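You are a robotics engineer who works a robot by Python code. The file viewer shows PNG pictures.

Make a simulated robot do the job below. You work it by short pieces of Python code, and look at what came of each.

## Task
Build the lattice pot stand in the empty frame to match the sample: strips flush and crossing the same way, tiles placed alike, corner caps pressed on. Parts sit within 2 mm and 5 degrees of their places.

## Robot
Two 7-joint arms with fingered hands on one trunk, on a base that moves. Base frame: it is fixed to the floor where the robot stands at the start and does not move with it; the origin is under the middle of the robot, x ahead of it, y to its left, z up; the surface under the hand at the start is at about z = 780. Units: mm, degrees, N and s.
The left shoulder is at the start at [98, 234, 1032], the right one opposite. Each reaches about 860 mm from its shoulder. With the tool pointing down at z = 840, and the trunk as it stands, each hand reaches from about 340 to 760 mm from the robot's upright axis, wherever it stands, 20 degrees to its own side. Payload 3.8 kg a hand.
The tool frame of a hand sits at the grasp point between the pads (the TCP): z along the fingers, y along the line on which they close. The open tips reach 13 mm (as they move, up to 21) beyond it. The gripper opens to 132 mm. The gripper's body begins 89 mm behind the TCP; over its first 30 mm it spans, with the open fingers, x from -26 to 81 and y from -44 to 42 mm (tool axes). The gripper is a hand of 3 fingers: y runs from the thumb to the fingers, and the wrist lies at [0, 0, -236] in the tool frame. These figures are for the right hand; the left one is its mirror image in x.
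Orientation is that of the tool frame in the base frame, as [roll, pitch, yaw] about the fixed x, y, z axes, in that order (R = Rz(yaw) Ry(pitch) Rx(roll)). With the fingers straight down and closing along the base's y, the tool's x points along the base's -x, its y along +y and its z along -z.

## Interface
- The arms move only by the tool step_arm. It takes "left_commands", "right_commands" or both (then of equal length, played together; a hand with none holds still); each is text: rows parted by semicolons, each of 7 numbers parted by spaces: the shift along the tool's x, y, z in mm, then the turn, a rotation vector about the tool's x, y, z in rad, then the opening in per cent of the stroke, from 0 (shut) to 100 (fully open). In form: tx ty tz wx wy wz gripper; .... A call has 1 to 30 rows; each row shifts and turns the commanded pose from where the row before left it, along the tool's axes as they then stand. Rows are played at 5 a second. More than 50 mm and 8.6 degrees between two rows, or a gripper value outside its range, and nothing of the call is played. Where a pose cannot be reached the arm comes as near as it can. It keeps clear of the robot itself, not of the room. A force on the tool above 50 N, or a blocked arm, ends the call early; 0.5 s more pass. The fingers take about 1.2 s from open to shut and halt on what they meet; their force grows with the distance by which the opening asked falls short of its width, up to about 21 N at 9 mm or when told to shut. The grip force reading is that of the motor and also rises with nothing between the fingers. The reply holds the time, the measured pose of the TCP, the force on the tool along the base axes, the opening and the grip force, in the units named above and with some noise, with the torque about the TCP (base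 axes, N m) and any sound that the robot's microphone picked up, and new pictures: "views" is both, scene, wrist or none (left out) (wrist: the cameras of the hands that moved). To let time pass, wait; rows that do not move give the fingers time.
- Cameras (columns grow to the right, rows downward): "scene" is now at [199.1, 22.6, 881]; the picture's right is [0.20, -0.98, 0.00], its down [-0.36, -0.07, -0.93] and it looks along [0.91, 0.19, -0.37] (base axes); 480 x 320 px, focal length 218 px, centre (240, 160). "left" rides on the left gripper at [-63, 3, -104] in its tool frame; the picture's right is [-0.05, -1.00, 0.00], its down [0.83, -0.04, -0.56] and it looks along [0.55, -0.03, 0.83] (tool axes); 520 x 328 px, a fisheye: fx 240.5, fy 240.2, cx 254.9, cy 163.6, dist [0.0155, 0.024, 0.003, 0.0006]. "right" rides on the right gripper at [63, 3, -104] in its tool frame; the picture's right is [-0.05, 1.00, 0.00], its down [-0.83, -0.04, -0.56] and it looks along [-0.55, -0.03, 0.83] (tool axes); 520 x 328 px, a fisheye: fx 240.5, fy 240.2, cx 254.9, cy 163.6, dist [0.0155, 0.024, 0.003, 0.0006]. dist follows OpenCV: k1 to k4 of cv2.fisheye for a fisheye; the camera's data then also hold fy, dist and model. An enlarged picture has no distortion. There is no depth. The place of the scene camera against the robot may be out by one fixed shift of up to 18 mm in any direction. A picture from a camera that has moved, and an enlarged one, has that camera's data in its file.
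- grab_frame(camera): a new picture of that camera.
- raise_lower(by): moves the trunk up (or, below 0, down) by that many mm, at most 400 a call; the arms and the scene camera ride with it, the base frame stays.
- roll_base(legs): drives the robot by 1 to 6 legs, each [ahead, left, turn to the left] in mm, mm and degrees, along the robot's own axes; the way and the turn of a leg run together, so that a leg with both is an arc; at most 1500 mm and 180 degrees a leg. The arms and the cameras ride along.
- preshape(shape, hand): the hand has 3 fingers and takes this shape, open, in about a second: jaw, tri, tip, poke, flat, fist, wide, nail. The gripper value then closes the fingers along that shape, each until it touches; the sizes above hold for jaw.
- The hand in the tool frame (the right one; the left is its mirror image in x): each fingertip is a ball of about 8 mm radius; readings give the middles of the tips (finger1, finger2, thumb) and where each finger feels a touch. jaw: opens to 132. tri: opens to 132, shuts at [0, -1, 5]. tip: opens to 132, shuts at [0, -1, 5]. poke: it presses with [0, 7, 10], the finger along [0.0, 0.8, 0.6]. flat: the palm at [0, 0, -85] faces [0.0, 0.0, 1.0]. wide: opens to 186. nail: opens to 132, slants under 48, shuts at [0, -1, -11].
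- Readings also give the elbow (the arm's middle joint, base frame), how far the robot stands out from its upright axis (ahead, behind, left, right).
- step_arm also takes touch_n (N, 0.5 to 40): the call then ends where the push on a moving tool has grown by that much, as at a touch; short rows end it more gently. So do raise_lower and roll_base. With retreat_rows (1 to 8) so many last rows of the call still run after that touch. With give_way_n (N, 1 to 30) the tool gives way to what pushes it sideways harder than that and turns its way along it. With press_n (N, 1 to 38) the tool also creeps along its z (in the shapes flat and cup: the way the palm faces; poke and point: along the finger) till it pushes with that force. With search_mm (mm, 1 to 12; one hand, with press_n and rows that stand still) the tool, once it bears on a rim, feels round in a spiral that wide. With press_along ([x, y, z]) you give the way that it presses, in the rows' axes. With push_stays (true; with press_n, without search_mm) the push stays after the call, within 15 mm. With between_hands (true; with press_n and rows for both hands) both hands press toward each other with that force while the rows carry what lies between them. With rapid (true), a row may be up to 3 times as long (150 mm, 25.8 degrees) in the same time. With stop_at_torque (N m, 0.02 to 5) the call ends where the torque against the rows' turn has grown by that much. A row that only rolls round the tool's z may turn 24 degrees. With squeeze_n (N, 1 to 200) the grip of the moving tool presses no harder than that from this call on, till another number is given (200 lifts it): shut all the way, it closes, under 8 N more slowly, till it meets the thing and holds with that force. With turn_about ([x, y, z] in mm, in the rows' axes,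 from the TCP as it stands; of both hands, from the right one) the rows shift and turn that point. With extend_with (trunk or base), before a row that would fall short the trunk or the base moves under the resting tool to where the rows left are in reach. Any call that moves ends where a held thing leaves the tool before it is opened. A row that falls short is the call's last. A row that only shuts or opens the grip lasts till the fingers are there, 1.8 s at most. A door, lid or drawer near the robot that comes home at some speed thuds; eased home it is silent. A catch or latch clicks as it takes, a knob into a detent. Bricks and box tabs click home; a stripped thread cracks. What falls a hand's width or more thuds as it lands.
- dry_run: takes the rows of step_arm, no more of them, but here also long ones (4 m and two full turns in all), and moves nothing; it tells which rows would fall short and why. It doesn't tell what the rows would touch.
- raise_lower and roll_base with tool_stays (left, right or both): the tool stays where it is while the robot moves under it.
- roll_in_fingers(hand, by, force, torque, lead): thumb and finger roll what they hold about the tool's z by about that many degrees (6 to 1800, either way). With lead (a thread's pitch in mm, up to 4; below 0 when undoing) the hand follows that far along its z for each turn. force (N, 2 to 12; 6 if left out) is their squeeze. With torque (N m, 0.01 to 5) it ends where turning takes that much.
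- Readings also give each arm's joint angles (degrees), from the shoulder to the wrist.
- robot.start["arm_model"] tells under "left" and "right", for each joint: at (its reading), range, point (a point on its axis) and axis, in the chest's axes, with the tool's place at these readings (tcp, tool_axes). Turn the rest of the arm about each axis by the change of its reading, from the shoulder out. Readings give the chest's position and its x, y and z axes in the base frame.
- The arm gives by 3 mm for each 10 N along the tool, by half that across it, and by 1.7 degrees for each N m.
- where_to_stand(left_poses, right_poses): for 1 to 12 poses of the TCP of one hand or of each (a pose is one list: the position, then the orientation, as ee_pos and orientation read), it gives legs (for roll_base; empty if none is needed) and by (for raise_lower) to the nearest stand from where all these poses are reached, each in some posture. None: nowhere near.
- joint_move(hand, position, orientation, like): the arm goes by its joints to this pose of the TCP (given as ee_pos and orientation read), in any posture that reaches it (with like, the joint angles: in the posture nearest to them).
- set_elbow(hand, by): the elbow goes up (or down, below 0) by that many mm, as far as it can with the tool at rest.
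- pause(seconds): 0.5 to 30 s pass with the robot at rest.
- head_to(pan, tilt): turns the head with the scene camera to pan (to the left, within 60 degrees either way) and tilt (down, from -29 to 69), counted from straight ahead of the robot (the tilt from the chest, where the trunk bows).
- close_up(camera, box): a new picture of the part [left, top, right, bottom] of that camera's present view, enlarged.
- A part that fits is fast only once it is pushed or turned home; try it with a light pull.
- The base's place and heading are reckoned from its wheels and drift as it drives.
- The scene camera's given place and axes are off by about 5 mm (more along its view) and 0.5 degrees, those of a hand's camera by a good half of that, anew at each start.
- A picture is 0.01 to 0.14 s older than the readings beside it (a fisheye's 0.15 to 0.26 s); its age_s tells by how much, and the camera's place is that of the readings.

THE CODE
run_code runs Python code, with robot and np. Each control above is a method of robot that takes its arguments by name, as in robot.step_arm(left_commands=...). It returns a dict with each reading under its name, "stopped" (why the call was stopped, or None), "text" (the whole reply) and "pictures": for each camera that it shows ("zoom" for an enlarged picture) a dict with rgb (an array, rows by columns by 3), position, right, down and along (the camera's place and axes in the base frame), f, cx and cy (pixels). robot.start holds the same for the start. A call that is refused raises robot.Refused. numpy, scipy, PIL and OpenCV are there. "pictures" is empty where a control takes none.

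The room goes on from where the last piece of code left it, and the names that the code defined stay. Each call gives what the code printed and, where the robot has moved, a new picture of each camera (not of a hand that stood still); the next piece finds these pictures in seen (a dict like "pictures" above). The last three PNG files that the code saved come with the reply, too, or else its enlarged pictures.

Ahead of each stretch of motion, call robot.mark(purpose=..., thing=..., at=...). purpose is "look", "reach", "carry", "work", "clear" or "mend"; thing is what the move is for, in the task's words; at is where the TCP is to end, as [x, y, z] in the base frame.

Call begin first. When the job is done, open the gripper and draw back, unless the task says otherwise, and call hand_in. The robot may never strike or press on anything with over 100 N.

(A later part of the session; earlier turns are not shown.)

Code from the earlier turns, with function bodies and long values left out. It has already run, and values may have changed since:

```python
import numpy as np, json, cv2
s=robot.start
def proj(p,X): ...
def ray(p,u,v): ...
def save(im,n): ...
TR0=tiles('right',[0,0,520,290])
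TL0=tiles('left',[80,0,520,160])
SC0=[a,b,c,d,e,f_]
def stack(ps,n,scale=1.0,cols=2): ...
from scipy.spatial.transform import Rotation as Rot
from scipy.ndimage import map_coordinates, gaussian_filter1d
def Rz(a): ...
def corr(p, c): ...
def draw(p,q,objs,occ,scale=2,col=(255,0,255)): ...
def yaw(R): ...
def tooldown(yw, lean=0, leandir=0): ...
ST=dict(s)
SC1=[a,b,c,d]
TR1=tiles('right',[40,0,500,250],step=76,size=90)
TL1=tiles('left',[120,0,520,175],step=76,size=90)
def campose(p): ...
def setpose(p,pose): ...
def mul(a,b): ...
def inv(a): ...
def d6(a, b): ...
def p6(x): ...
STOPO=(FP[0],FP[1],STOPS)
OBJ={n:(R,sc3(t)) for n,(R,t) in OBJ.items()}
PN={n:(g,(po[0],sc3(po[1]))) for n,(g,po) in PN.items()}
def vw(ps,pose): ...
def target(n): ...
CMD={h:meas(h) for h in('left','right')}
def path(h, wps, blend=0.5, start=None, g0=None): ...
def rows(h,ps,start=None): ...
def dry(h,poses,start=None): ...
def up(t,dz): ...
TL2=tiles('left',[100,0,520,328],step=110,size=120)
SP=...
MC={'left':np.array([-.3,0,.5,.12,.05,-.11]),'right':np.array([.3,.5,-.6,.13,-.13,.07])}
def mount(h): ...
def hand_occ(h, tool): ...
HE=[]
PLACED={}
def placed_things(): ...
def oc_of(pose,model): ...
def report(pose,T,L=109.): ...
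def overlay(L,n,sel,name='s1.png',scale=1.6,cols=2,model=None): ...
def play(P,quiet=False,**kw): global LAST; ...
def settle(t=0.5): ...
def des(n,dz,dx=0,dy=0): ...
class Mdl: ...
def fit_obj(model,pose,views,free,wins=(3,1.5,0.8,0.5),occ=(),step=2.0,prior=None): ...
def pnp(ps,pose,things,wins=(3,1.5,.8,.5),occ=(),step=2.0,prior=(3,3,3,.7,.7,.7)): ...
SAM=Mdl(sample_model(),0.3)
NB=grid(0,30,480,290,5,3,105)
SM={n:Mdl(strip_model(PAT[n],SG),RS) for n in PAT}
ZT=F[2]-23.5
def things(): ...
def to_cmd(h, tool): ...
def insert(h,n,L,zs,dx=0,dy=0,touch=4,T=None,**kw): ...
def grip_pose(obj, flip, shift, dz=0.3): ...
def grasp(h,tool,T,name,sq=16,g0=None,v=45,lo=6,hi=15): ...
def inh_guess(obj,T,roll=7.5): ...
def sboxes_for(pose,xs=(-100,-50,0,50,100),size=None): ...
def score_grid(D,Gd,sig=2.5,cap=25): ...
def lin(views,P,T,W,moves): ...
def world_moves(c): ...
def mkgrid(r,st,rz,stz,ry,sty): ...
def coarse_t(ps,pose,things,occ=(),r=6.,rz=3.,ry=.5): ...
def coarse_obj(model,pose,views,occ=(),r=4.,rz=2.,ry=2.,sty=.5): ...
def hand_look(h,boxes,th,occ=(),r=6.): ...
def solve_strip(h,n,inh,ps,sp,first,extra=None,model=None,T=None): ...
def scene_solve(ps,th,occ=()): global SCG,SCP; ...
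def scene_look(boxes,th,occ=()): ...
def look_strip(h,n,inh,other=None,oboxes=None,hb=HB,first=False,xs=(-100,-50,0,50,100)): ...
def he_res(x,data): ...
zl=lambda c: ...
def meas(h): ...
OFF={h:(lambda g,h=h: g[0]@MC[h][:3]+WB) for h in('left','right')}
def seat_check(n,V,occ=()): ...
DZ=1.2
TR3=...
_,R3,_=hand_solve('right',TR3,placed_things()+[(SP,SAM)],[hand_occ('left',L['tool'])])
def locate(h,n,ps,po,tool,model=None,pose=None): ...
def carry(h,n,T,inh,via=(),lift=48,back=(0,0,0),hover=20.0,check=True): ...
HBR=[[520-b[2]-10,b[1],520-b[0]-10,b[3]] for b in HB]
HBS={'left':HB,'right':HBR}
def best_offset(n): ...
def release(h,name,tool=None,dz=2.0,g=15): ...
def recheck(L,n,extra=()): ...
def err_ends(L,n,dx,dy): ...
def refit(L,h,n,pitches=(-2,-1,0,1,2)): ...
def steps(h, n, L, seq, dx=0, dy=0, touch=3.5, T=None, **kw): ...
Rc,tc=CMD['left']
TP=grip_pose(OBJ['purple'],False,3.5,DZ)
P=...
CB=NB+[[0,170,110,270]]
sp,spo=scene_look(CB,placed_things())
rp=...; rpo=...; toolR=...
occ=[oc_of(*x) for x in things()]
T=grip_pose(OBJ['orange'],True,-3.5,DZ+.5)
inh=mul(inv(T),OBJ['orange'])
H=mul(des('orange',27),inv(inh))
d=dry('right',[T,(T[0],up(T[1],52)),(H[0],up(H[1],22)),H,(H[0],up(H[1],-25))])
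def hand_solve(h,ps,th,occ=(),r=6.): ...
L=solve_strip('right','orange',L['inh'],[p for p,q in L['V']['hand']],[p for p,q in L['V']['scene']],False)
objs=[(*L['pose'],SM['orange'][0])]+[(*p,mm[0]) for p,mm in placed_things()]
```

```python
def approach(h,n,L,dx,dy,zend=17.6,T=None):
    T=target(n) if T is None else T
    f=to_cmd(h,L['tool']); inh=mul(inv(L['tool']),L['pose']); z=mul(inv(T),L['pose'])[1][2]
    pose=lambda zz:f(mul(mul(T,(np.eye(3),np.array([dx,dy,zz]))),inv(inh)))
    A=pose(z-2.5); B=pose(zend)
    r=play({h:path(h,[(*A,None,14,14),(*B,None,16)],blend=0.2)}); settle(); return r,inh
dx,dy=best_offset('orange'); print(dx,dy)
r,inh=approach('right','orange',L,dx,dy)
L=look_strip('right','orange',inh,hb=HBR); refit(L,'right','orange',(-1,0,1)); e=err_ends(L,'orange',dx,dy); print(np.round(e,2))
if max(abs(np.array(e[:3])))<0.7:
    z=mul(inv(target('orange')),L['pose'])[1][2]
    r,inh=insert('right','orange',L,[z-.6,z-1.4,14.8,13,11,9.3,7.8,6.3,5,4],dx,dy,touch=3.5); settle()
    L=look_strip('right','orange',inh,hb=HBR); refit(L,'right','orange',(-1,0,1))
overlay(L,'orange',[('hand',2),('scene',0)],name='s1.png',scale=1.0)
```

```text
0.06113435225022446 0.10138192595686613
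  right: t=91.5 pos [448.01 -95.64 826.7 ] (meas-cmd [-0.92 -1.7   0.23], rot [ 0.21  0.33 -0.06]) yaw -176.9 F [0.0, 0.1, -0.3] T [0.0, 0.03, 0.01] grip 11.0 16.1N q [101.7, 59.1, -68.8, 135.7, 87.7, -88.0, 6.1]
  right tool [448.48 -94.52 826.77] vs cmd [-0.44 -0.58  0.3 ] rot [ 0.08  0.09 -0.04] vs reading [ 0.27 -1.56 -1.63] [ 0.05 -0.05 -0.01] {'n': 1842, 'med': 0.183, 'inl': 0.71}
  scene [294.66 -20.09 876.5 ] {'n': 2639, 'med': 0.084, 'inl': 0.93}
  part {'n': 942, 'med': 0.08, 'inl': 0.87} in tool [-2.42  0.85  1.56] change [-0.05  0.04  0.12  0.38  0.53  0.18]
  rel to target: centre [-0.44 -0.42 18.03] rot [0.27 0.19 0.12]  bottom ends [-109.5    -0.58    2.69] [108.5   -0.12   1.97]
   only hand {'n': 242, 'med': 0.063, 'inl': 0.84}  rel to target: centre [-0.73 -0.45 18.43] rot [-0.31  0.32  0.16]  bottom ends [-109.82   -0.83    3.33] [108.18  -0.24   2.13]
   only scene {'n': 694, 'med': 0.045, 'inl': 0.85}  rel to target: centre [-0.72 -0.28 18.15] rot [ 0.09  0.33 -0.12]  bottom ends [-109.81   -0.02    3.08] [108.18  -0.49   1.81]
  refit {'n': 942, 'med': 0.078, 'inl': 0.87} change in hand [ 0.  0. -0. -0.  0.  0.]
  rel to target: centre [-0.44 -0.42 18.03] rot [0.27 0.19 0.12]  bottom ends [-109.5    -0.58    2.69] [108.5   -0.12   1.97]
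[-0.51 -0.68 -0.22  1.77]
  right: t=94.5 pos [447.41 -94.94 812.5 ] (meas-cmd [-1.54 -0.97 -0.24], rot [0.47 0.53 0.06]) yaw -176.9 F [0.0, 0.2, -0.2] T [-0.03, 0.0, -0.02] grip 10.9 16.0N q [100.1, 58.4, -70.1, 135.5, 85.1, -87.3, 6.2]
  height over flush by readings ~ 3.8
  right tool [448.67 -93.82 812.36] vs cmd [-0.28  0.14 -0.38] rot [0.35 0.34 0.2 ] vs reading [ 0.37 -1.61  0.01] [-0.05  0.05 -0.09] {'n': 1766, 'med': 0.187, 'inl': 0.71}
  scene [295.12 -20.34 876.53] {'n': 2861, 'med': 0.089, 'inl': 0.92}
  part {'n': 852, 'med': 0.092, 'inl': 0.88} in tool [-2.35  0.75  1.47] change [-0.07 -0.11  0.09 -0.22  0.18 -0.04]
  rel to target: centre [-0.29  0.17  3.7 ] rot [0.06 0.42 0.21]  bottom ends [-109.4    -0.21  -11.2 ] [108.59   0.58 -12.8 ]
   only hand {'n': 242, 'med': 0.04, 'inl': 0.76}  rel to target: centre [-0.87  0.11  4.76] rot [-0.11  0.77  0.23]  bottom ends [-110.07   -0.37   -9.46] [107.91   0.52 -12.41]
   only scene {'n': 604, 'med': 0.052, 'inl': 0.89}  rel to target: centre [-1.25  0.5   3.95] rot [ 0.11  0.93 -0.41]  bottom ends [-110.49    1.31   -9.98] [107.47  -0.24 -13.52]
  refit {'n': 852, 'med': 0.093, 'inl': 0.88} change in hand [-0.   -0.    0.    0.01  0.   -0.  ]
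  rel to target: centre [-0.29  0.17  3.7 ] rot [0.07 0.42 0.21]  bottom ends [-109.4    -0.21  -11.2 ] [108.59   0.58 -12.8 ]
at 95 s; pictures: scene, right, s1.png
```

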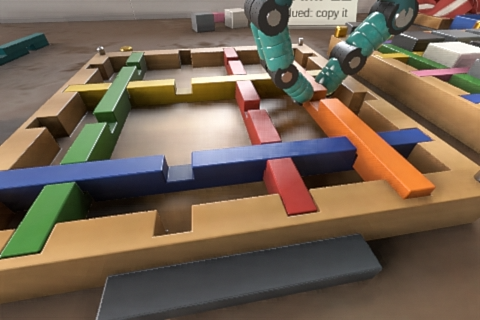

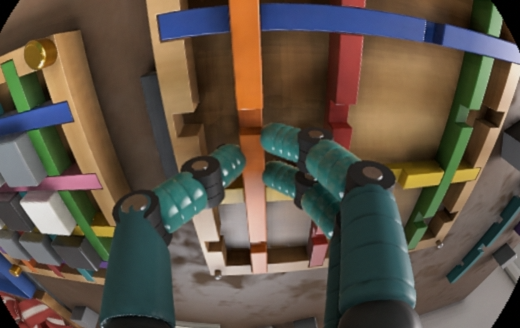

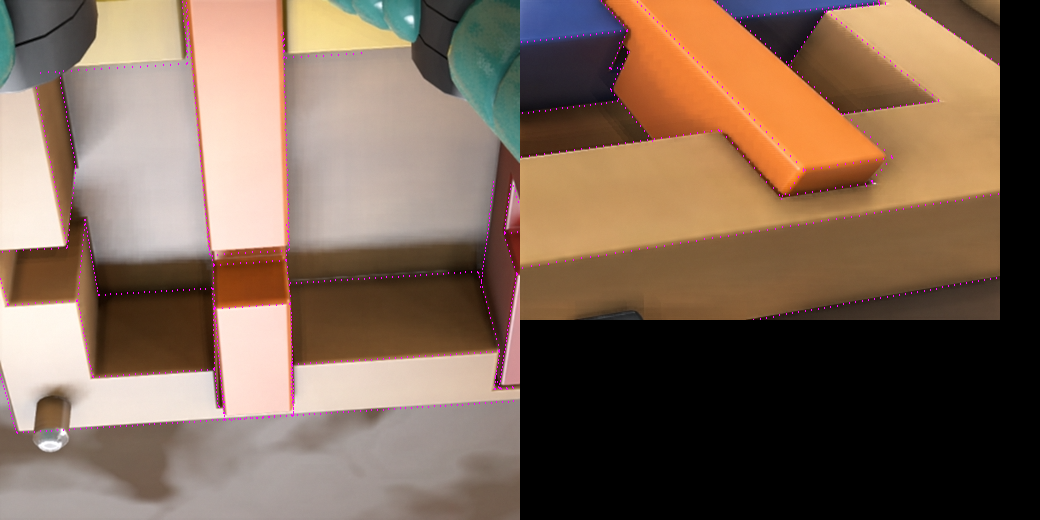

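```python
def tri(rays):
    A=np.zeros((3,3)); b=np.zeros(3)
    for o,d in rays: M=np.eye(3)-np.outer(d,d); A+=M; b+=M@o
    X=np.linalg.solve(A,b); return X,[round(float(np.linalg.norm(np.cross(X-o,d))),1) for o,d in rays]
def rr(p,pose,u,v): return pose[1],ray(setpose(p,pose),u,v)
cR1=corr(TR1[0],np.array([.33,.55,-.65,.13,-.14,.1]))
def r1ray(x,y):
    d=np.array([x,y,811.])-cR1['position']; d=campose(cR1)[0].T@d; d=PN['R1'][1][0]@d; return PN['R1'][1][1],d/np.linalg.norm(d)
for nm,o,u in [('sign TL',(863,-161),(74,103)),('sign TR',(843,-341),(662,124)),('sign BL',(757,-145),(57,332)),('sign BR',(741,-292),(657,378))]:
    print(nm,*tri([r1ray(*o),rr(SC1[0],PN['S1'][1],u[0]/1.6,u[1]/1.6)]))
for o in [(867,170),(879,-100),(892,-405),(857,390)]:
    a,d=r1ray(*o); print('table far edge',a+d*(ZT-a[2])/d[2])
print('sill corner',*tri([rr(SC1[1],PN['S1'][1],(801-768)/1.6,82/1.6),rr(s['pictures']['scene'],PN['S0'][1],700/3,29/3)]))
print('wall seam',*tri([rr(SC1[2],PN['S1'][1],681/1.6,(625-512)/1.6),r1ray(872,127)]))
def cube_model(a,h):
    E=[]
    for k in range(4):
        R=Rz(90*k); E+=[(R@[a,-a,0],R@[a,a,0]),(R@[a,-a,-h],R@[a,a,-h]),(R@[a,a,0],R@[a,a,-h])]
    return np.array(E).round(6),np.array([[[-a,-a,-h],[a,a,0]]])
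TA,TH,TRR=17.2,27.5,1.6
TM=Mdl(cube_model(TA,TH),TRR)
VA=vw(TR0,PN['R0'][1])+vw(TR1,PN['R1'][1])+vw(TL0,PN['L0'][1])+vw(TL1,PN['L1'][1])+vw(TL2,PN['L2'][1])+vw(TR3,R3)+vw(rp,rpo)+vw(SC1,PN['S1'][1])+vw(SC0[:4],PN['S0'][1])
init=dict(w1=(385,239,20),d1=(441,164,30),d2=(322,153,3),g1=(667,353,-35),g2=(778,-9,13),w2=(797,-74,25),d3=(647,-247,-10),w3=(880,-286,15),g3=(768,-375,-25))
TILE={}
for n,(x,y,yw) in init.items():
    g=(Rz(yw),np.array([x,y,ZT+TH])); g,xx=coarse_obj(TM,g,VA,r=8,rz=0,ry=20,sty=2.5)
    TILE[n],st=fit_obj(TM,g,VA,[0,1,2,5],wins=(2.5,1.5,1,.7)); print(n,TILE[n][1],round(yaw(TILE[n][0]),1),st)
```

```text
sign TL [ 815.21 -150.2   857.04] [0.0, 0.0]
sign TR [ 797.51 -308.98  857.24] [0.3, 0.3]
sign BL [ 776.09 -147.24  787.66] [0.5, 0.5]
sign BR [ 757.95 -304.6   788.68] [0.6, 0.6]
table far edge [896.9  191.3  783.72]
table far edge [910.33 -99.63 783.72]
table far edge [ 924.92 -428.48  783.72]
table far edge [885.72 428.23 783.72]
sill corner [ 900.26  178.38 1038.27] [0.2, 0.2]
wall seam [878.11 135.92 807.03] [3.6, 3.6]
w1 [388.62 238.35 811.84] 19.8 {'n': 1649, 'med': 0.296, 'inl': 0.51}
d1 [442.45 161.37 811.45] 31.1 {'n': 1819, 'med': 0.228, 'inl': 0.59}
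d2 [318.5  151.76 811.55] 5.8 {'n': 1095, 'med': 0.144, 'inl': 0.71}
g1 [667.55 354.18 811.12] -35.8 {'n': 828, 'med': 0.397, 'inl': 0.39}
g2 [772.43 -10.54 811.46] 16.1 {'n': 881, 'med': 0.399, 'inl': 0.39}
w2 [798.09 -75.6  811.37] 21.8 {'n': 1035, 'med': 0.391, 'inl': 0.41}
d3 [ 643.42 -243.33  811.52] -11.8 {'n': 1171, 'med': 0.243, 'inl': 0.58}
w3 [ 881.15 -285.52  811.31] 10.1 {'n': 466, 'med': 0.288, 'inl': 0.51}
g3 [ 764.24 -382.79  812.56] -6.4 {'n': 541, 'med': 0.432, 'inl': 0.39}
at 95 s; pictures: none, as the robot has not moved
```

```python
def seam_dir(p,pose,xy0,zs,half=14):
    # find the vertical seam near xy0: scan across y
    q=setpose(p,pose); ys=np.arange(-half,half,.25); P=np.array([[[xy0[0],xy0[1]+y,z] for y in ys] for z in zs]); uv=proj(q,P).astype(np.float32)-.5
    h,w=p['rgb'].shape[:2]; ok=((uv>2)&(uv<[w-3,h-3])).all((1,2))
    if ok.sum()<8 or (P[0,0]-pose[1])@q['along']<0: return None
    im=cv2.remap(p['rgb'].astype(np.float32).mean(2),uv[ok][...,0],uv[ok][...,1],cv2.INTER_LINEAR).mean(0); d=abs(im-gaussian_filter1d(im,8)); d[:6]=d[-6:]=0
    return ys[d.argmax()]+xy0[1],round(float(d.max()/np.median(d[6:-6])),1),int(ok.sum())
for nm,ps_,po_ in [('S0',SC0,PN['S0'][1]),('S1',SC1,PN['S1'][1]),('R0',TR0,PN['R0'][1]),('R1',TR1,PN['R1'][1])]:
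    for p in ps_:
        x=seam_dir(p,po_,(900,140),np.arange(800,900,2.))
        if x is not None and x[1]>6: print(nm,po_[1],x,'slope',round((x[0]-po_[1][1])/(900-po_[1][0]),4))
for ln in (0,6,8,10,12,15):
    Tp=(tooldown(90.6,ln,0),OBJ['pink'][1]+[0,2,1.5])
    print(ln,dry('right',[(tooldown(130),np.array([600,-110,900.])),(Tp[0],up(Tp[1],100)+[-60,0,0]),(Tp[0],up(Tp[1],85)),(Tp[0],up(Tp[1],30)),Tp])[:260])
for ln in (15,18,21,24):
    Tp=(tooldown(190,ln,10),TILE['w3'][1])
    print('w3',ln,dry('right',[(Tp[0],np.array([700,-250,930.])),(Tp[0],up(Tp[1],80)),(Tp[0],up(Tp[1],30)),Tp])[:260])
save(SC1[1]['rgb'],'s1.png')
```

```text
S0 [203.49  16.96 872.  ] (np.float64(144.75), 63.9, 50) slope 0.1835
S1 [307.69  16.28 917.94] (np.float64(144.5), 88.7, 50) slope 0.2165
S1 [307.69  16.28 917.94] (np.float64(144.0), 93.9, 40) slope 0.2156
R0 [ 367.72  -81.79 1140.1 ] (np.float64(143.0), 23.0, 50) slope 0.4223
R1 [ 466.28  -82.1  1185.11] (np.float64(142.5), 41.0, 50) slope 0.5179
0 right hand would fall short: row 3, 4, 5 (row 3: the arm is stretched; short by 52.0 mm and 0.0 degrees; no clear posture reaches the last pose from here; it does with the base 100.0 mm ahead and 0.0 to the left; it does with the tool turned by [0.0, -30.0, 0.
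6 right hand would fall short: row 3, 4, 5 (row 3: the arm is stretched; short by 27.0 mm and 0.0 degrees; the last pose is in reach with the trunk moved by -200.0 mm; with extend_with the robot looks for a place from which the rows are in reach)
8 right hand would fall short: row 3, 4, 5 (row 3: the arm is stretched; short by 19.0 mm and 0.0 degrees; the last pose is in reach with the trunk moved by -100.0 mm; with extend_with the robot looks for a place from which the rows are in reach)
10 right hand would fall short: row 3, 4, 5 (row 3: the arm is stretched; short by 10.0 mm and 0.0 degrees; the last pose is in reach with the trunk moved by -50.0 mm; with extend_with the robot looks for a place from which the rows are in reach)
12 every row is in reach
15 every row is in reach
w3 15 right hand would fall short: row 2, 3, 4 (row 2: the arm is stretched; short by 12.0 mm and 0.0 degrees; the last pose is in reach with the trunk moved by -50.0 mm; with extend_with the robot looks for a place from which the rows are in reach)
w3 18 every row is in reach
w3 21 every row is in reach
w3 24 every row is in reach
at 95 s; pictures: scene, s1.png
```

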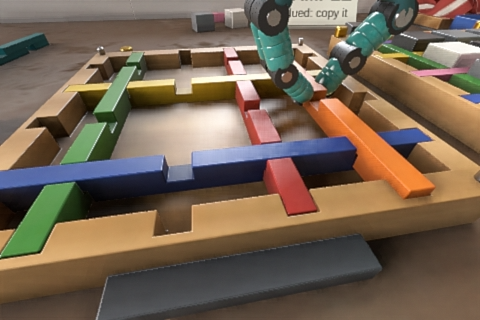

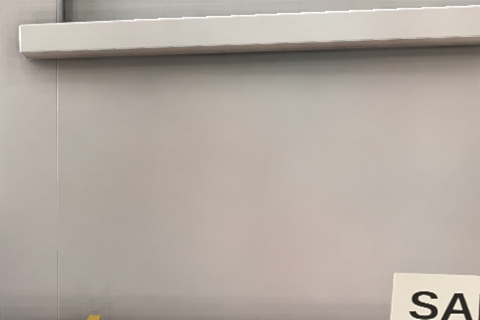

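```python
release('right','orange strip',L['tool'],dz=2.0,g=14)
Rc,tc=CMD['right']; RP=tooldown(90.6,12,0); SB_=np.array([800,-125,905.])
robot.mark(purpose='reach',thing='pink strip',at=[float(v) for v in OBJ['pink'][1]])
P=path('right',[(Rc,up(tc,40),18,100),(tooldown(140,6,0),np.array([620,-110,895.]),19,190),(RP,SB_,19,170)])
d=robot.dry_run(right_commands=rows('right',P))['text'].split('\n')[0]; print(d); assert 'every' in d
r=play({'right':P}); settle()
PLACED['orange']=target('orange')
sp,spo=scene_look(NB,placed_things())
def things(): return placed_things()+[(OBJ[n],SM[n]) for n in OBJ]+[(TILE[n],TM) for n in TILE]
lp,lpo,toolL=hand_look('left',[[205,0,315,110],[200,80,300,180],[200,170,290,260],[350,0,470,120],[350,90,440,180],[410,130,520,240],[420,210,520,310],[150,160,230,240]],placed_things()+[(OBJ[n],SM[n]) for n in OBJ])
for n in PLACED: seat_check(n,vw(sp,spo))
OBJ['purple']=locate('left','purple',lp,lpo,toolL); locate('left','teal',lp,lpo,toolL)
objs=[(*p_,m_[0]) for p_,m_ in things()]; occ=[oc_of(*x) for x in things()]
stack([draw(sp[i],setpose(sp[i],spo),objs,occ,1.0) for i in(9,13)],'s1.png',cols=2)
```

```text
right: t=96.4 pos [447.11 -93.74 814.3 ] (meas-cmd [-1.57  0.08 -0.06], rot [0.48 0.43 0.06]) yaw -176.9 F [0.1, 0.3, -0.3] T [0.02, 0.0, -0.02] grip 19.1 0.0N q [100.3, 58.4, -69.9, 135.6, 85.4, -87.5, 6.2]
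every row is in reach
  right: t=100.3 pos [ 798.21 -127.34  903.4 ] (meas-cmd [-1.79 -2.34 -1.6 ], rot [ 0.12  0.3  -0.09]) yaw 90.5 F [0.7, 0.5, 1.4] T [0.0, -0.03, 0.0] grip 24.7 0.1N q [114.1, 41.5, -67.6, 57.2, 81.0, -88.0, 39.9]
  scene [295.61 -20.33 880.24] {'n': 5427, 'med': 0.093, 'inl': 0.9}
  left tool [493.82 338.64 826.15] vs cmd [-0.46  1.62  1.33] rot [0.19 0.14 0.44] vs reading [0.1  1.41 1.41] [ 0.1  -0.01 -0.03] {'n': 2243, 'med': 0.191, 'inl': 0.67}
  red: top ends z [np.float64(0.09), np.float64(0.22)] {'n': 665, 'med': 0.065, 'inl': 0.84}  along/lateral [0.36 0.18] yaw 0.12 {'n': 666, 'med': 0.111, 'inl': 0.87}
  yellow: top ends z [np.float64(-0.2), np.float64(0.78)] {'n': 779, 'med': 0.069, 'inl': 0.91}  along/lateral [ 0.   -0.05] yaw -0.06 {'n': 774, 'med': 0.082, 'inl': 0.89}
  green: top ends z [np.float64(1.61), np.float64(0.29)] {'n': 959, 'med': 0.066, 'inl': 0.92}  along/lateral [0.33 0.3 ] yaw -0.01 {'n': 967, 'med': 0.112, 'inl': 0.93}
  blue: top ends z [np.float64(0.17), np.float64(0.09)] {'n': 804, 'med': 0.063, 'inl': 0.86}  along/lateral [-0.09 -0.12] yaw -0.16 {'n': 809, 'med': 0.083, 'inl': 0.84}
  orange: top ends z [np.float64(1.05), np.float64(0.34)] {'n': 963, 'med': 0.054, 'inl': 0.88}  along/lateral [-0.22  0.01] yaw 0.13 {'n': 963, 'med': 0.08, 'inl': 0.9}
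   purple [497.95 337.   799.62] -179.29 {'n': 234, 'med': 0.159, 'inl': 0.87} moved [-0.16  0.06  0.    0.    0.    0.09] in tool [-4.16 -1.81 26.52] free z [1.11 0.19 2.27]
   teal [590.79 243.33 799.62] 174.03 {'n': 266, 'med': 0.103, 'inl': 0.91} moved [-0.1  -0.17  0.    0.    0.    0.08] in tool [-95.24 -97.19  25.97] free z [0.5  0.89 1.24]
at 101 s; pictures: scene, right, s1.png
```

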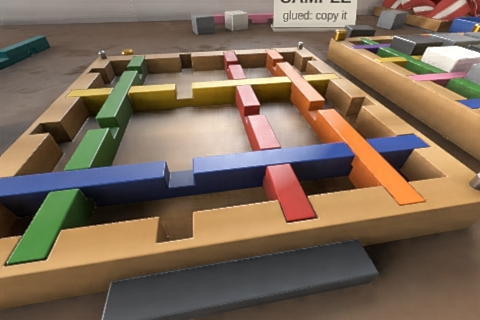

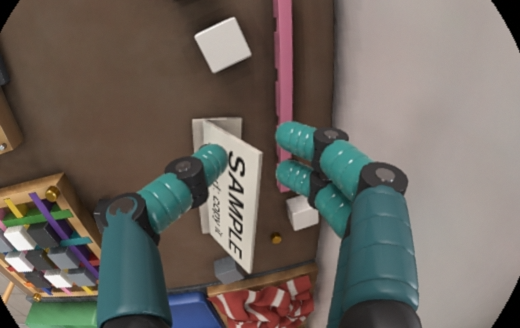

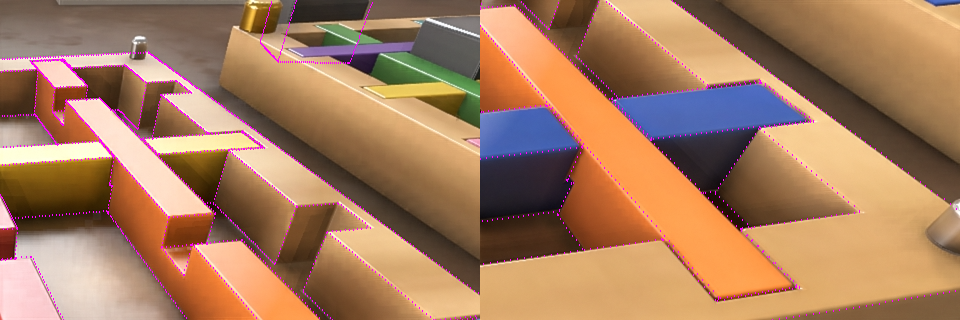

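```python
T=grip_pose(OBJ['purple'],False,3.5,DZ+1.3); inh=mul(inv(grip_pose(OBJ['purple'],False,3.5,DZ)),OBJ['purple']); H=mul(des('purple',27),inv(inh))
d=dry('left',[T,(T[0],up(T[1],52)),(H[0],up(H[1],22)),H,(H[0],up(H[1],-25))]); print(d); assert 'every' in d
grasp('left',toolL,T,'purple strip')
carry('left','purple',T,inh,lift=54,hover=27)
L=look_strip('left','purple',inh,first=True); refit(L,'left','purple',(-1,0,1))
overlay(L,'purple',[('hand',2),('scene',0)],name='s1.png',scale=1.0)
```

```text
every row is in reach
  NOTE ['left_mean force: [0.03, 0.12, 0.04]', 'right_mean force: [0.14, 0.07, -0.04]']
  left: t=103.7 pos [493.91 335.86 801.6 ] (meas-cmd [-0.54 -1.09 -0.52], rot [0.39 0.24 0.23]) yaw -179.5 F [-0.1, 0.4, 0.8] T [-0.02, 0.03, 0.0] grip 11.4 15.8N q [82.8, 99.9, -66.6, 128.7, -89.5, 73.1, -38.0]
  tips [[-11.5, 12.1, 3.9], [12.4, 10.6, 5.5], [0.4, -11.6, 2.7]] touch [[-12.9, 6.3, 4.0], [11.2, 6.4, 3.5], [0.0, -5.9, 2.9]]
  left: t=107.9 pos [519.11 -16.24 833.4 ] (meas-cmd [-0.63 -1.92 -2.02], rot [-0.01  0.3   0.28]) yaw 92.9 F [-0.4, 1.1, 0.0] T [-0.03, 0.0, -0.02] grip 11.4 16.6N q [109.1, 37.6, -71.2, 108.1, -92.4, 92.1, -82.9]
  tips [[-11.5, 12.1, 3.9], [12.4, 10.6, 5.5], [0.4, -11.6, 2.7]] touch [[-11.9, 5.7, 4.6], [11.1, 6.0, 3.7], [0.7, -6.4, 3.1]]
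  left tool [519.15 -15.05 833.05] vs cmd [-0.59 -0.73 -2.36] rot [0.04 0.31 0.41] vs reading [ 0.85 -0.12 -0.81] [-0.03  0.03  0.08] {'n': 1619, 'med': 0.123, 'inl': 0.8}
  scene [295.29 -20.36 877.64] {'n': 3740, 'med': 0.096, 'inl': 0.92}
  part {'n': 1490, 'med': 0.071, 'inl': 0.94} in tool [-4.53  0.53  0.89] change [-1.03 -0.53  0.31  2.76  0.62  0.61]
  rel to target: centre [-1.72  0.06 24.94] rot [3.07 0.58 1.03]  bottom ends [-110.86   -1.09   10.31] [107.09   2.9    8.22]
   only hand {'n': 202, 'med': 0.055, 'inl': 0.86}  rel to target: centre [-2.37  0.   25.71] rot [3.08 0.88 1.06]  bottom ends [-111.58   -1.22   11.64] [106.35   2.91   8.42]
   only scene {'n': 1287, 'med': 0.069, 'inl': 0.95}  rel to target: centre [-1.7  -0.08 24.91] rot [3.04 0.6  0.89]  bottom ends [-110.85   -0.97   10.34] [107.11   2.47   8.13]
  refit {'n': 1490, 'med': 0.072, 'inl': 0.94} change in hand [-0. -0. -0. -0.  0.  0.]
  rel to target: centre [-1.72  0.06 24.94] rot [3.07 0.58 1.03]  bottom ends [-110.86   -1.09   10.31] [107.09   2.9    8.22]
at 108 s; pictures: scene, left, s1.png
```

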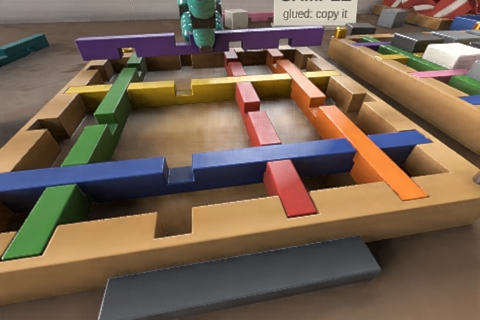

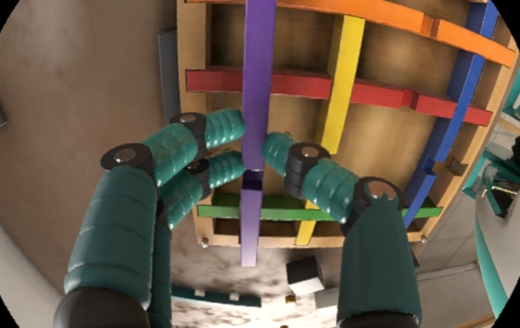

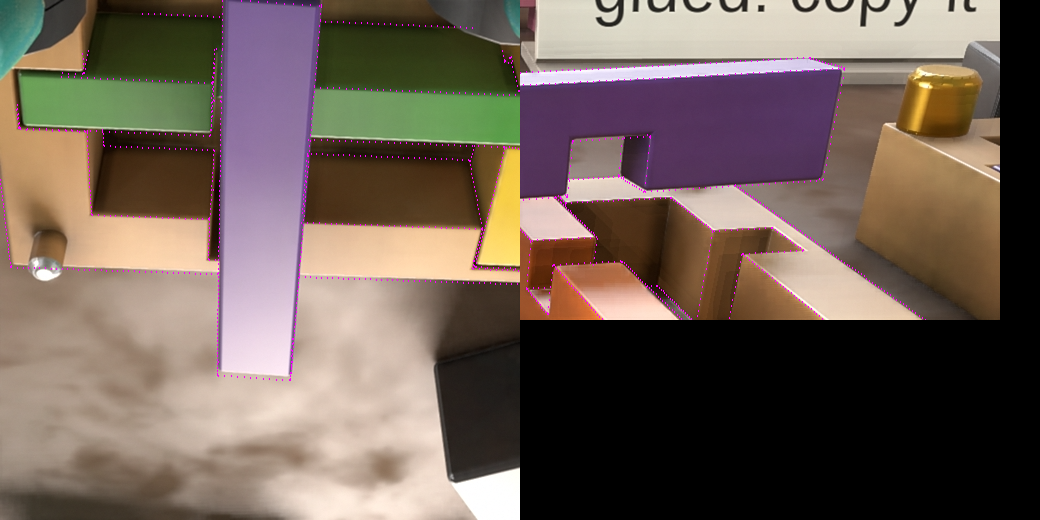

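```python
def place_strip(h,n,L,zs_tail,tol=0.7,do_approach=True,xs=(-100,-50,0,50,100)):
    hb=HBS[h]; dx,dy=best_offset(n); print('offset',round(dx,2),round(dy,2))
    if do_approach:
        r,inh=approach(h,n,L,dx,dy)
        L=look_strip(h,n,inh,hb=hb,xs=xs); refit(L,h,n,(-1,0,1))
    e=err_ends(L,n,dx,dy); print('ERR',np.round(e,2))
    if max(abs(np.array(e[:3])))<tol:
        z=mul(inv(target(n)),L['pose'])[1][2]
        r,inh=insert(h,n,L,[z-.6,z-1.4]+zs_tail,dx,dy,touch=3.5); settle()
        L=look_strip(h,n,inh,hb=hb,xs=xs); refit(L,h,n,(-1,0,1))
    overlay(L,n,[('hand',2),('scene',0)],name='s1.png',scale=1.0)
    return L
L=place_strip('left','purple',L,[14.8,13,11,9.3,7.8,6.3,5,4])
```

```text
offset 0.16 -0.07
  left: t=109.7 pos [518.71 -15.34 825.5 ] (meas-cmd [-0.52 -2.18 -0.23], rot [-0.01  0.06  0.2 ]) yaw 91.8 F [-0.1, -0.1, 0.2] T [0.01, 0.0, -0.01] grip 11.4 15.6N q [109.2, 37.2, -72.8, 110.1, -95.8, 91.9, -81.8]
  left tool [520.11 -14.05 825.83] vs cmd [ 0.89 -0.89  0.1 ] rot [0.11 0.14 0.25] vs reading [-0.23  0.86 -0.73] [-0.09  0.03 -0.04] {'n': 1410, 'med': 0.125, 'inl': 0.84}
  scene [295.29 -20.36 877.61] {'n': 3566, 'med': 0.089, 'inl': 0.92}
  part {'n': 1505, 'med': 0.084, 'inl': 0.89} in tool [-4.49  0.44  1.1 ] change [ 0.04  0.08 -0.22 -0.01 -0.49  0.42]
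  rel to target: centre [-0.73 -0.82 17.48] rot [-0.18 -0.58  0.25]  bottom ends [-109.57   -1.35    0.69] [108.42  -0.39   2.88]
   only hand {'n': 202, 'med': 0.041, 'inl': 0.9}  rel to target: centre [-1.67 -0.77 18.73] rot [-0.28 -0.17  0.25]  bottom ends [-110.62   -1.33    2.7 ] [107.38  -0.36   3.35]
   only scene {'n': 1296, 'med': 0.085, 'inl': 0.88}  rel to target: centre [-0.69 -1.   17.44] rot [-0.2  -0.55  0.1 ]  bottom ends [-109.54   -1.25    0.7 ] [108.45  -0.87   2.78]
  refit {'n': 1505, 'med': 0.083, 'inl': 0.89} change in hand [-0. -0. -0.  0. -0.  0.]
  rel to target: centre [-0.73 -0.82 17.48] rot [-0.18 -0.58  0.26]  bottom ends [-109.57   -1.35    0.69] [108.42  -0.38   2.88]
ERR [-0.9  -1.29 -0.31  0.49]
at 110 s; pictures: scene, left, s1.png
```

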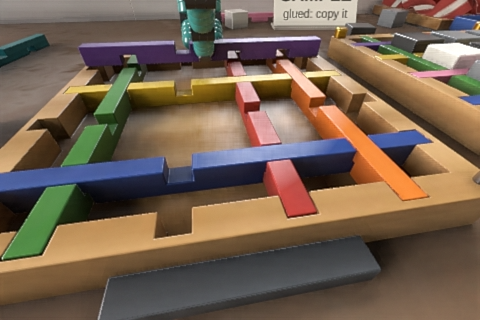

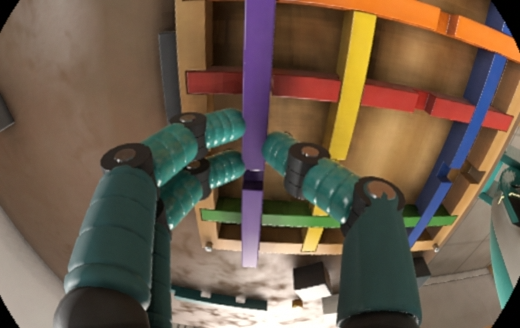

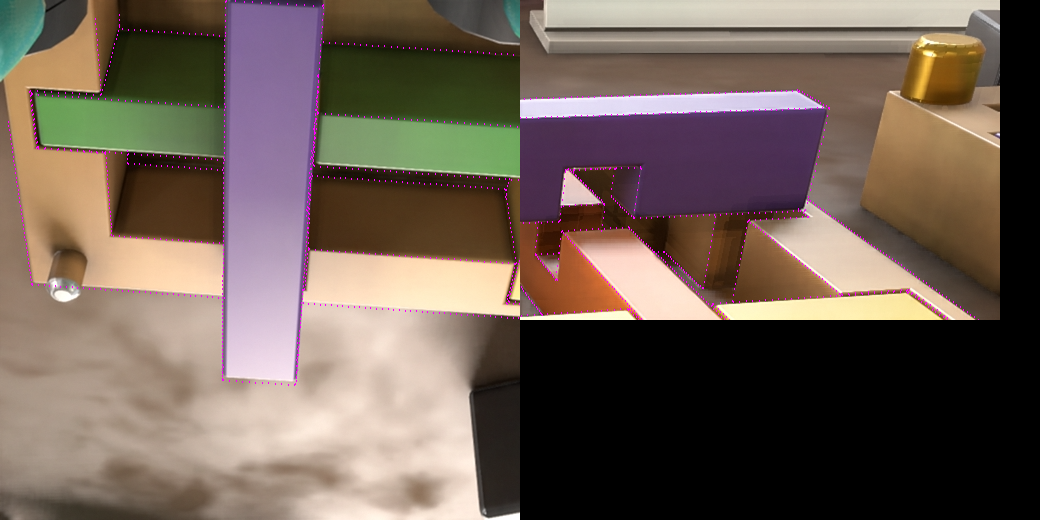

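```python
dx,dy=best_offset('purple')
r,inh=steps('left','purple',L,[(17.5,-.55),(17.2,-.55),(16.4,-.55),(15.5,-.5),(14.6,-.4),(13.8,-.3)],dx,dy); settle()
L=look_strip('left','purple',inh); refit(L,'left','purple',(-1.5,-.7,0,.7,1.5))
overlay(L,'purple',[('hand',2),('scene',0)],name='s1.png',scale=1.0)
```

```text
left: t=111.7 pos [518.81 -13.04 823.1 ] (meas-cmd [-0.53  0.14  0.97], rot [ 0.18 -0.11  0.45]) yaw 91.8 F [0.0, -1.9, 1.1] T [-0.04, 0.01, -0.02] grip 11.4 16.2N q [108.9, 37.5, -72.9, 110.4, -96.2, 91.6, -81.9]
  left tool [519.85 -12.78 822.48] vs cmd [0.51 0.4  0.35] rot [ 0.37 -0.03  0.48] vs reading [ 1.28  0.67 -0.76] [-0.06 -0.02  0.03] {'n': 1378, 'med': 0.144, 'inl': 0.85}
  scene [295.2  -20.47 877.67] {'n': 3592, 'med': 0.094, 'inl': 0.91}
  part {'n': 1458, 'med': 0.08, 'inl': 0.89} in tool [-4.51  0.34  1.25] change [-0.01  0.09 -0.15  0.03 -0.27 -0.27]
  rel to target: centre [ 0.53 -0.52 13.98] rot [-0.14 -0.82 -0.04]  bottom ends [-108.24   -0.48   -3.28] [109.74  -0.63  -0.16]
   only hand {'n': 203, 'med': 0.038, 'inl': 0.93}  rel to target: centre [-0.48 -0.46 15.47] rot [-0.24 -0.34 -0.06]  bottom ends [-109.39   -0.42   -0.87] [108.61  -0.63   0.41]
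   only scene {'n': 1254, 'med': 0.081, 'inl': 0.88}  rel to target: centre [ 0.55 -0.54 13.97] rot [-0.17 -0.81 -0.09]  bottom ends [-108.22   -0.42   -3.27] [109.76  -0.76  -0.2 ]
  refit {'n': 1458, 'med': 0.079, 'inl': 0.89} change in hand [-0. -0. -0.  0. -0.  0.]
  rel to target: centre [ 0.53 -0.52 13.98] rot [-0.14 -0.82 -0.04]  bottom ends [-108.24   -0.49   -3.28] [109.74  -0.63  -0.16]
at 112 s; pictures: scene, left, s1.png
```

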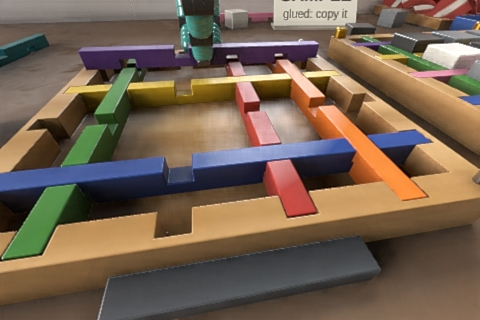

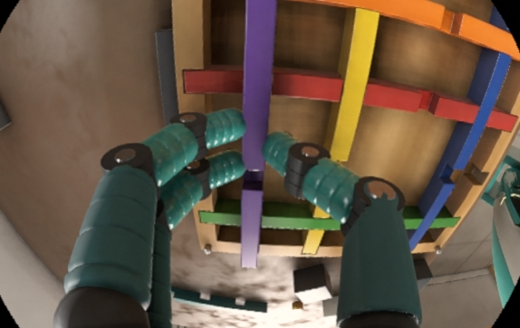

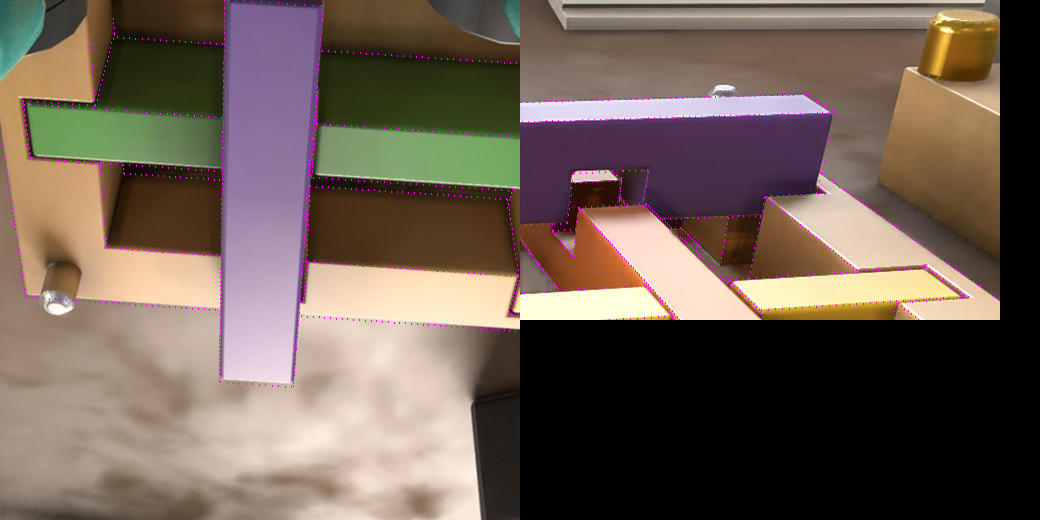

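```python
r,inh=steps('left','purple',L,[(14,-.8),(13.7,-.7),(13,-.4),(12,-.1),(10.6,0),(9.2,0),(7.9,0),(6.6,0),(5.3,0),(4.2,0)],dx-.1,dy+.1); settle()
L=look_strip('left','purple',inh); refit(L,'left','purple',(-1.5,-.7,0,.7,1.5))
overlay(L,'purple',[('hand',2),('scene',0)],name='s1.png',scale=1.0)
```

```text
left: t=114.5 pos [518.31 -13.54 811.9 ] (meas-cmd [-1.01 -0.28 -0.74], rot [ 0.4  -0.03  0.41]) yaw 91.8 F [-0.6, -1.2, -0.3] T [0.02, 0.0, -0.03] grip 11.4 16.3N q [107.6, 37.4, -73.5, 110.4, -97.5, 90.4, -82.0]
  left tool [519.63 -13.52 812.39] vs cmd [ 0.31 -0.27 -0.25] rot [ 0.4  -0.11  0.41] vs reading [-0.52  0.75 -1.28] [ 0.11 -0.04 -0.12] {'n': 1332, 'med': 0.159, 'inl': 0.81}
  scene [295.27 -20.4  877.68] {'n': 4211, 'med': 0.1, 'inl': 0.91}
  part {'n': 1220, 'med': 0.072, 'inl': 0.94} in tool [-4.39  0.3   1.33] change [ 0.12  0.03 -0.08 -0.   -0.    0.09]
  rel to target: centre [-0.1  -0.23  3.87] rot [-0.09 -0.03  0.02]  bottom ends [-109.09   -0.3   -11.89] [108.91  -0.21 -11.77]
   only hand {'n': 203, 'med': 0.043, 'inl': 0.84}  rel to target: centre [-1.32 -0.14  5.61] rot [-0.35  0.53  0.03]  bottom ends [-110.46   -0.28   -9.09] [107.53  -0.19 -11.09]
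   only scene {'n': 1012, 'med': 0.067, 'inl': 0.95}  rel to target: centre [-0.09 -0.26  3.86] rot [-0.09 -0.04  0.04]  bottom ends [-109.08   -0.35  -11.91] [108.92  -0.22 -11.77]
  refit {'n': 1220, 'med': 0.072, 'inl': 0.94} change in hand [ 0.  0.  0. -0. -0.  0.]
  rel to target: centre [-0.1  -0.23  3.87] rot [-0.09 -0.03  0.02]  bottom ends [-109.09   -0.3   -11.89] [108.91  -0.21 -11.77]
at 115 s; pictures: scene, left, s1.png
```

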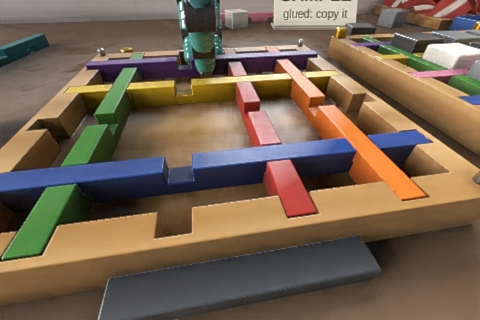

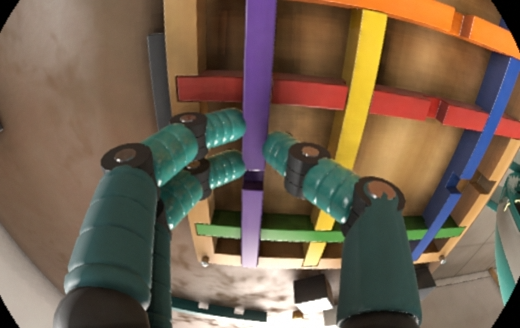

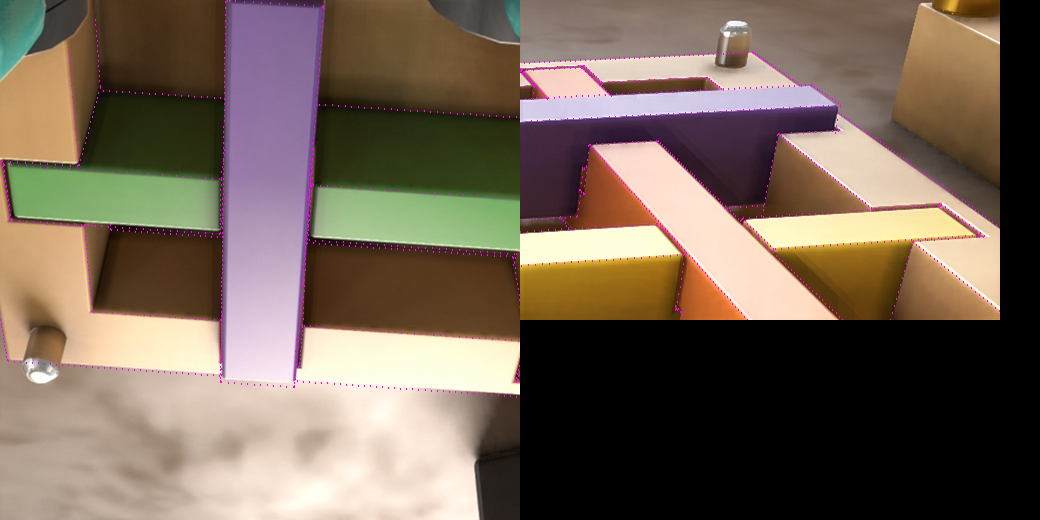

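```python
release('left','purple strip',L['tool'],dz=2.0,g=14)
Rc,tc=CMD['left']; TT=grip_pose(OBJ['teal'],False,-3.5,DZ)
robot.mark(purpose='reach',thing='teal strip',at=[float(v) for v in TT[1]])
P=path('left',[(Rc,up(tc,38),18,100),(TT[0],up(TT[1],52),22,190),(TT[0],up(TT[1],24),22,90)])
d=robot.dry_run(left_commands=rows('left',P))['text'].split('\n')[0]; print(d); assert 'every' in d
r=play({'left':P}); settle()
PLACED['purple']=target('purple')
sp,spo=scene_look(NB,placed_things())
lp,lpo,toolL=hand_look('left',[[205,0,315,110],[200,80,300,180],[200,170,290,280],[380,0,520,140],[400,110,520,230],[420,200,520,310],[270,190,360,290]],things())
for n in PLACED: seat_check(n,vw(sp,spo)+vw(lp,lpo),[hand_occ('left',toolL)])
OBJ['teal']=locate('left','teal',lp,lpo,toolL)
objs=[(*p_,m_[0]) for p_,m_ in things()]; occ=[oc_of(*x) for x in things()]
stack([draw(sp[3],setpose(sp[3],spo),objs,occ,1.0),draw(lp[4],setpose(lp[4],lpo),objs,occ,1.0)],'s1.png',cols=2)
```

```text
left: t=116.3 pos [517.81 -13.64 813.2 ] (meas-cmd [-1.82 -0.11 -1.19], rot [ 0.4  -0.03  0.41]) yaw 91.8 F [0.2, 0.3, 0.3] T [0.02, 0.01, 0.0] grip 19.0 0.0N q [107.7, 37.5, -73.4, 110.4, -97.4, 90.5, -82.0]
every row is in reach
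  left: t=120.1 pos [592.61 244.46 825.9 ] (meas-cmd [-1.55  1.66  1.08], rot [0.11 0.09 0.14]) yaw 174.1 F [0.6, -0.7, -0.3] T [0.0, 0.01, -0.03] grip 25.5 0.0N q [97.1, 76.5, -67.6, 110.8, -88.8, 86.0, -38.6]
  scene [294.97 -20.42 875.59] {'n': 5438, 'med': 0.104, 'inl': 0.9}
  left tool [592.38 243.88 826.01] vs cmd [-1.78  1.08  1.2 ] rot [0.31 0.18 0.1 ] vs reading [-0.03 -0.05  0.2 ] [-0.04 -0.1  -0.07] {'n': 2405, 'med': 0.203, 'inl': 0.62}
  red: top ends z [np.float64(0.28), np.float64(-0.2)] {'n': 1097, 'med': 0.131, 'inl': 0.68}  along/lateral [0.21 0.07] yaw 0.03 {'n': 1100, 'med': 0.19, 'inl': 0.76}
  yellow: top ends z [np.float64(0.05), np.float64(0.11)] {'n': 1304, 'med': 0.114, 'inl': 0.84}  along/lateral [ 0.02 -0.06] yaw -0.14 {'n': 1305, 'med': 0.118, 'inl': 0.83}
  green: top ends z [np.float64(0.65), np.float64(-0.04)] {'n': 1076, 'med': 0.118, 'inl': 0.84}  along/lateral [0.26 0.19] yaw -0.1 {'n': 1078, 'med': 0.173, 'inl': 0.74}
  blue: top ends z [np.float64(0.15), np.float64(0.22)] {'n': 888, 'med': 0.064, 'inl': 0.87}  along/lateral [-0.08 -0.14] yaw -0.12 {'n': 883, 'med': 0.092, 'inl': 0.8}
  orange: top ends z [np.float64(0.04), np.float64(0.24)] {'n': 1203, 'med': 0.111, 'inl': 0.78}  along/lateral [0.18 0.07] yaw -0.02 {'n': 1201, 'med': 0.117, 'inl': 0.79}
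  purple: top ends z [np.float64(0.14), np.float64(0.03)] {'n': 1035, 'med': 0.114, 'inl': 0.78}  along/lateral [0.11 0.03] yaw 0.1 {'n': 1033, 'med': 0.115, 'inl': 0.79}
   teal [591.01 243.16 799.62] 174.08 {'n': 250, 'med': 0.087, 'inl': 1.0} moved [-0.33 -0.02  0.    0.    0.    0.12] in tool [ 1.19 -1.   26.4 ] free z [ 0.69 -0.02  1.68]
at 121 s; pictures: scene, left, s1.png
```

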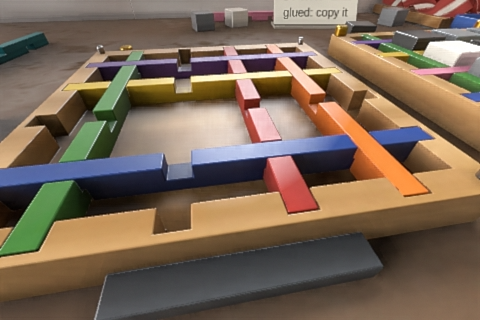

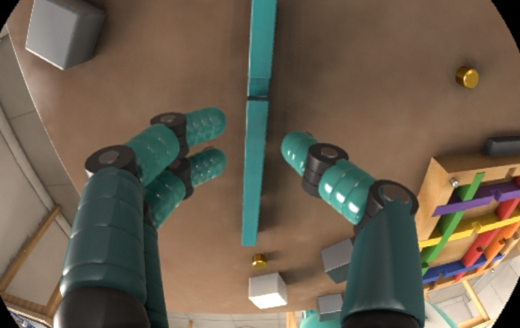

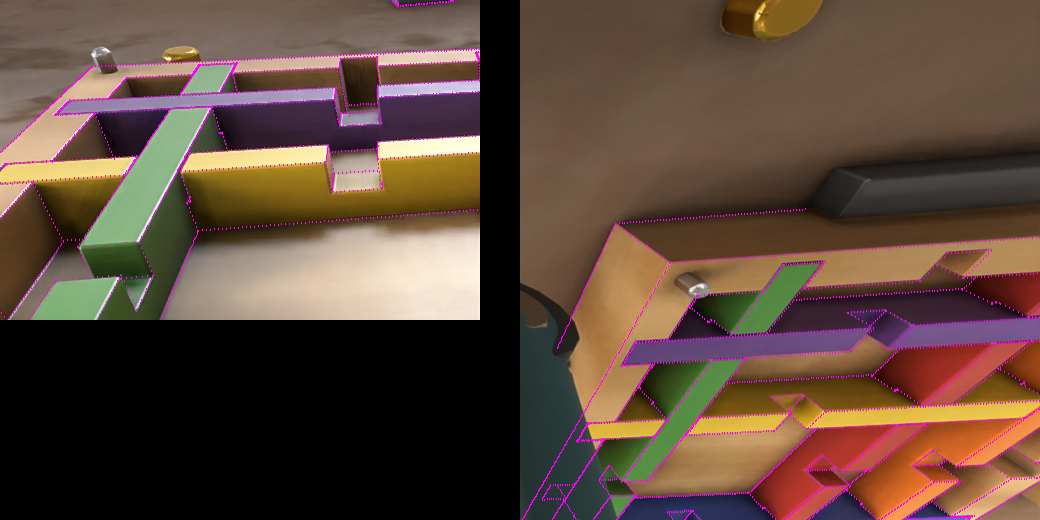

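```python
T=grip_pose(OBJ['teal'],False,-3.5,DZ+.8); inh=mul(inv(grip_pose(OBJ['teal'],False,-3.5,DZ)),OBJ['teal']); H=mul(des('teal',27),inv(inh))
via=[(tooldown(88),np.array([522,120,857.]),0,180)]
d=dry('left',[T,(T[0],up(T[1],52)),via[0][:2],(H[0],up(H[1],22)),H,(H[0],up(H[1],-25))]); print(d); assert 'every' in d
grasp('left',toolL,T,'teal strip')
carry('left','teal',T,inh,via=via,lift=54,hover=27)
L=look_strip('left','teal',inh,first=True); refit(L,'left','teal',(-1,0,1))
overlay(L,'teal',[('hand',2),('scene',0)],name='s1.png',scale=1.0)
```

```text
every row is in reach
  NOTE ['left_mean force: [0.18, 0.03, 0.06]', 'right_mean force: [-0.03, 0.03, 0.0]']
  left: t=123.4 pos [594.21 242.16 801.2 ] (meas-cmd [-0.28 -0.63 -0.42], rot [0.52 0.26 0.01]) yaw 174.0 F [0.0, 0.3, -0.8] T [0.03, -0.05, -0.02] grip 13.4 16.0N q [94.9, 75.0, -68.6, 109.8, -91.4, 83.8, -38.6]
  tips [[-11.8, 11.9, 3.4], [11.7, 12.2, 3.9], [0.2, -12.2, 1.6]] touch [[-10.8, 5.6, 4.1], [12.9, 7.1, 4.2], [-0.1, -4.5, 2.4]]
  left: t=129.8 pos [444.41   2.26 834.7 ] (meas-cmd [ 1.03 -0.45 -0.72], rot [0.19 0.21 0.28]) yaw 2.9 F [0.6, -0.1, -0.2] T [0.01, 0.0, -0.02] grip 12.7 16.3N q [107.6, 38.6, -70.6, 123.8, -92.5, 93.5, -158.6]
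  tips [[-11.8, 11.9, 3.4], [11.7, 12.2, 3.9], [-0.6, -11.9, 3.1]] touch [[-11.4, 5.9, 3.9], [11.5, 5.7, 4.1], [-0.1, -6.5, 3.4]]
  left tool [444.25   1.65 834.53] vs cmd [ 0.87 -1.06 -0.88] rot [0.17 0.13 0.44] vs reading [-0.37  1.11 -0.43] [ 0.   -0.06 -0.03] {'n': 1971, 'med': 0.137, 'inl': 0.74}
  scene [295.38 -20.4  878.54] {'n': 2912, 'med': 0.089, 'inl': 0.94}
  part {'n': 1202, 'med': 0.047, 'inl': 0.94} in tool [4.07 0.73 1.29] change [ 0.57 -0.73 -0.09  2.51 -0.5  -0.74]
  rel to target: centre [ 1.39 -1.79 26.01] rot [ 2.69 -0.37 -0.3 ]  bottom ends [-107.5    -0.46    9.65] [110.49  -1.65  11.01]
   only hand {'n': 230, 'med': 0.033, 'inl': 0.91}  rel to target: centre [ 1.43 -1.7  25.39] rot [ 2.75  0.65 -0.22]  bottom ends [-107.74   -0.56   10.96] [110.25  -1.34   8.46]
   only scene {'n': 973, 'med': 0.046, 'inl': 0.95}  rel to target: centre [ 1.33 -1.82 26.05] rot [ 2.77 -0.35 -0.3 ]  bottom ends [-107.57   -0.47    9.72] [110.42  -1.65  11.03]
  refit {'n': 1202, 'med': 0.046, 'inl': 0.94} change in hand [ 0.  0. -0. -0. -0. -0.]
  rel to target: centre [ 1.39 -1.79 26.01] rot [ 2.68 -0.37 -0.3 ]  bottom ends [-107.5    -0.46    9.65] [110.49  -1.65  11.01]
at 130 s; pictures: scene, left, s1.png
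```

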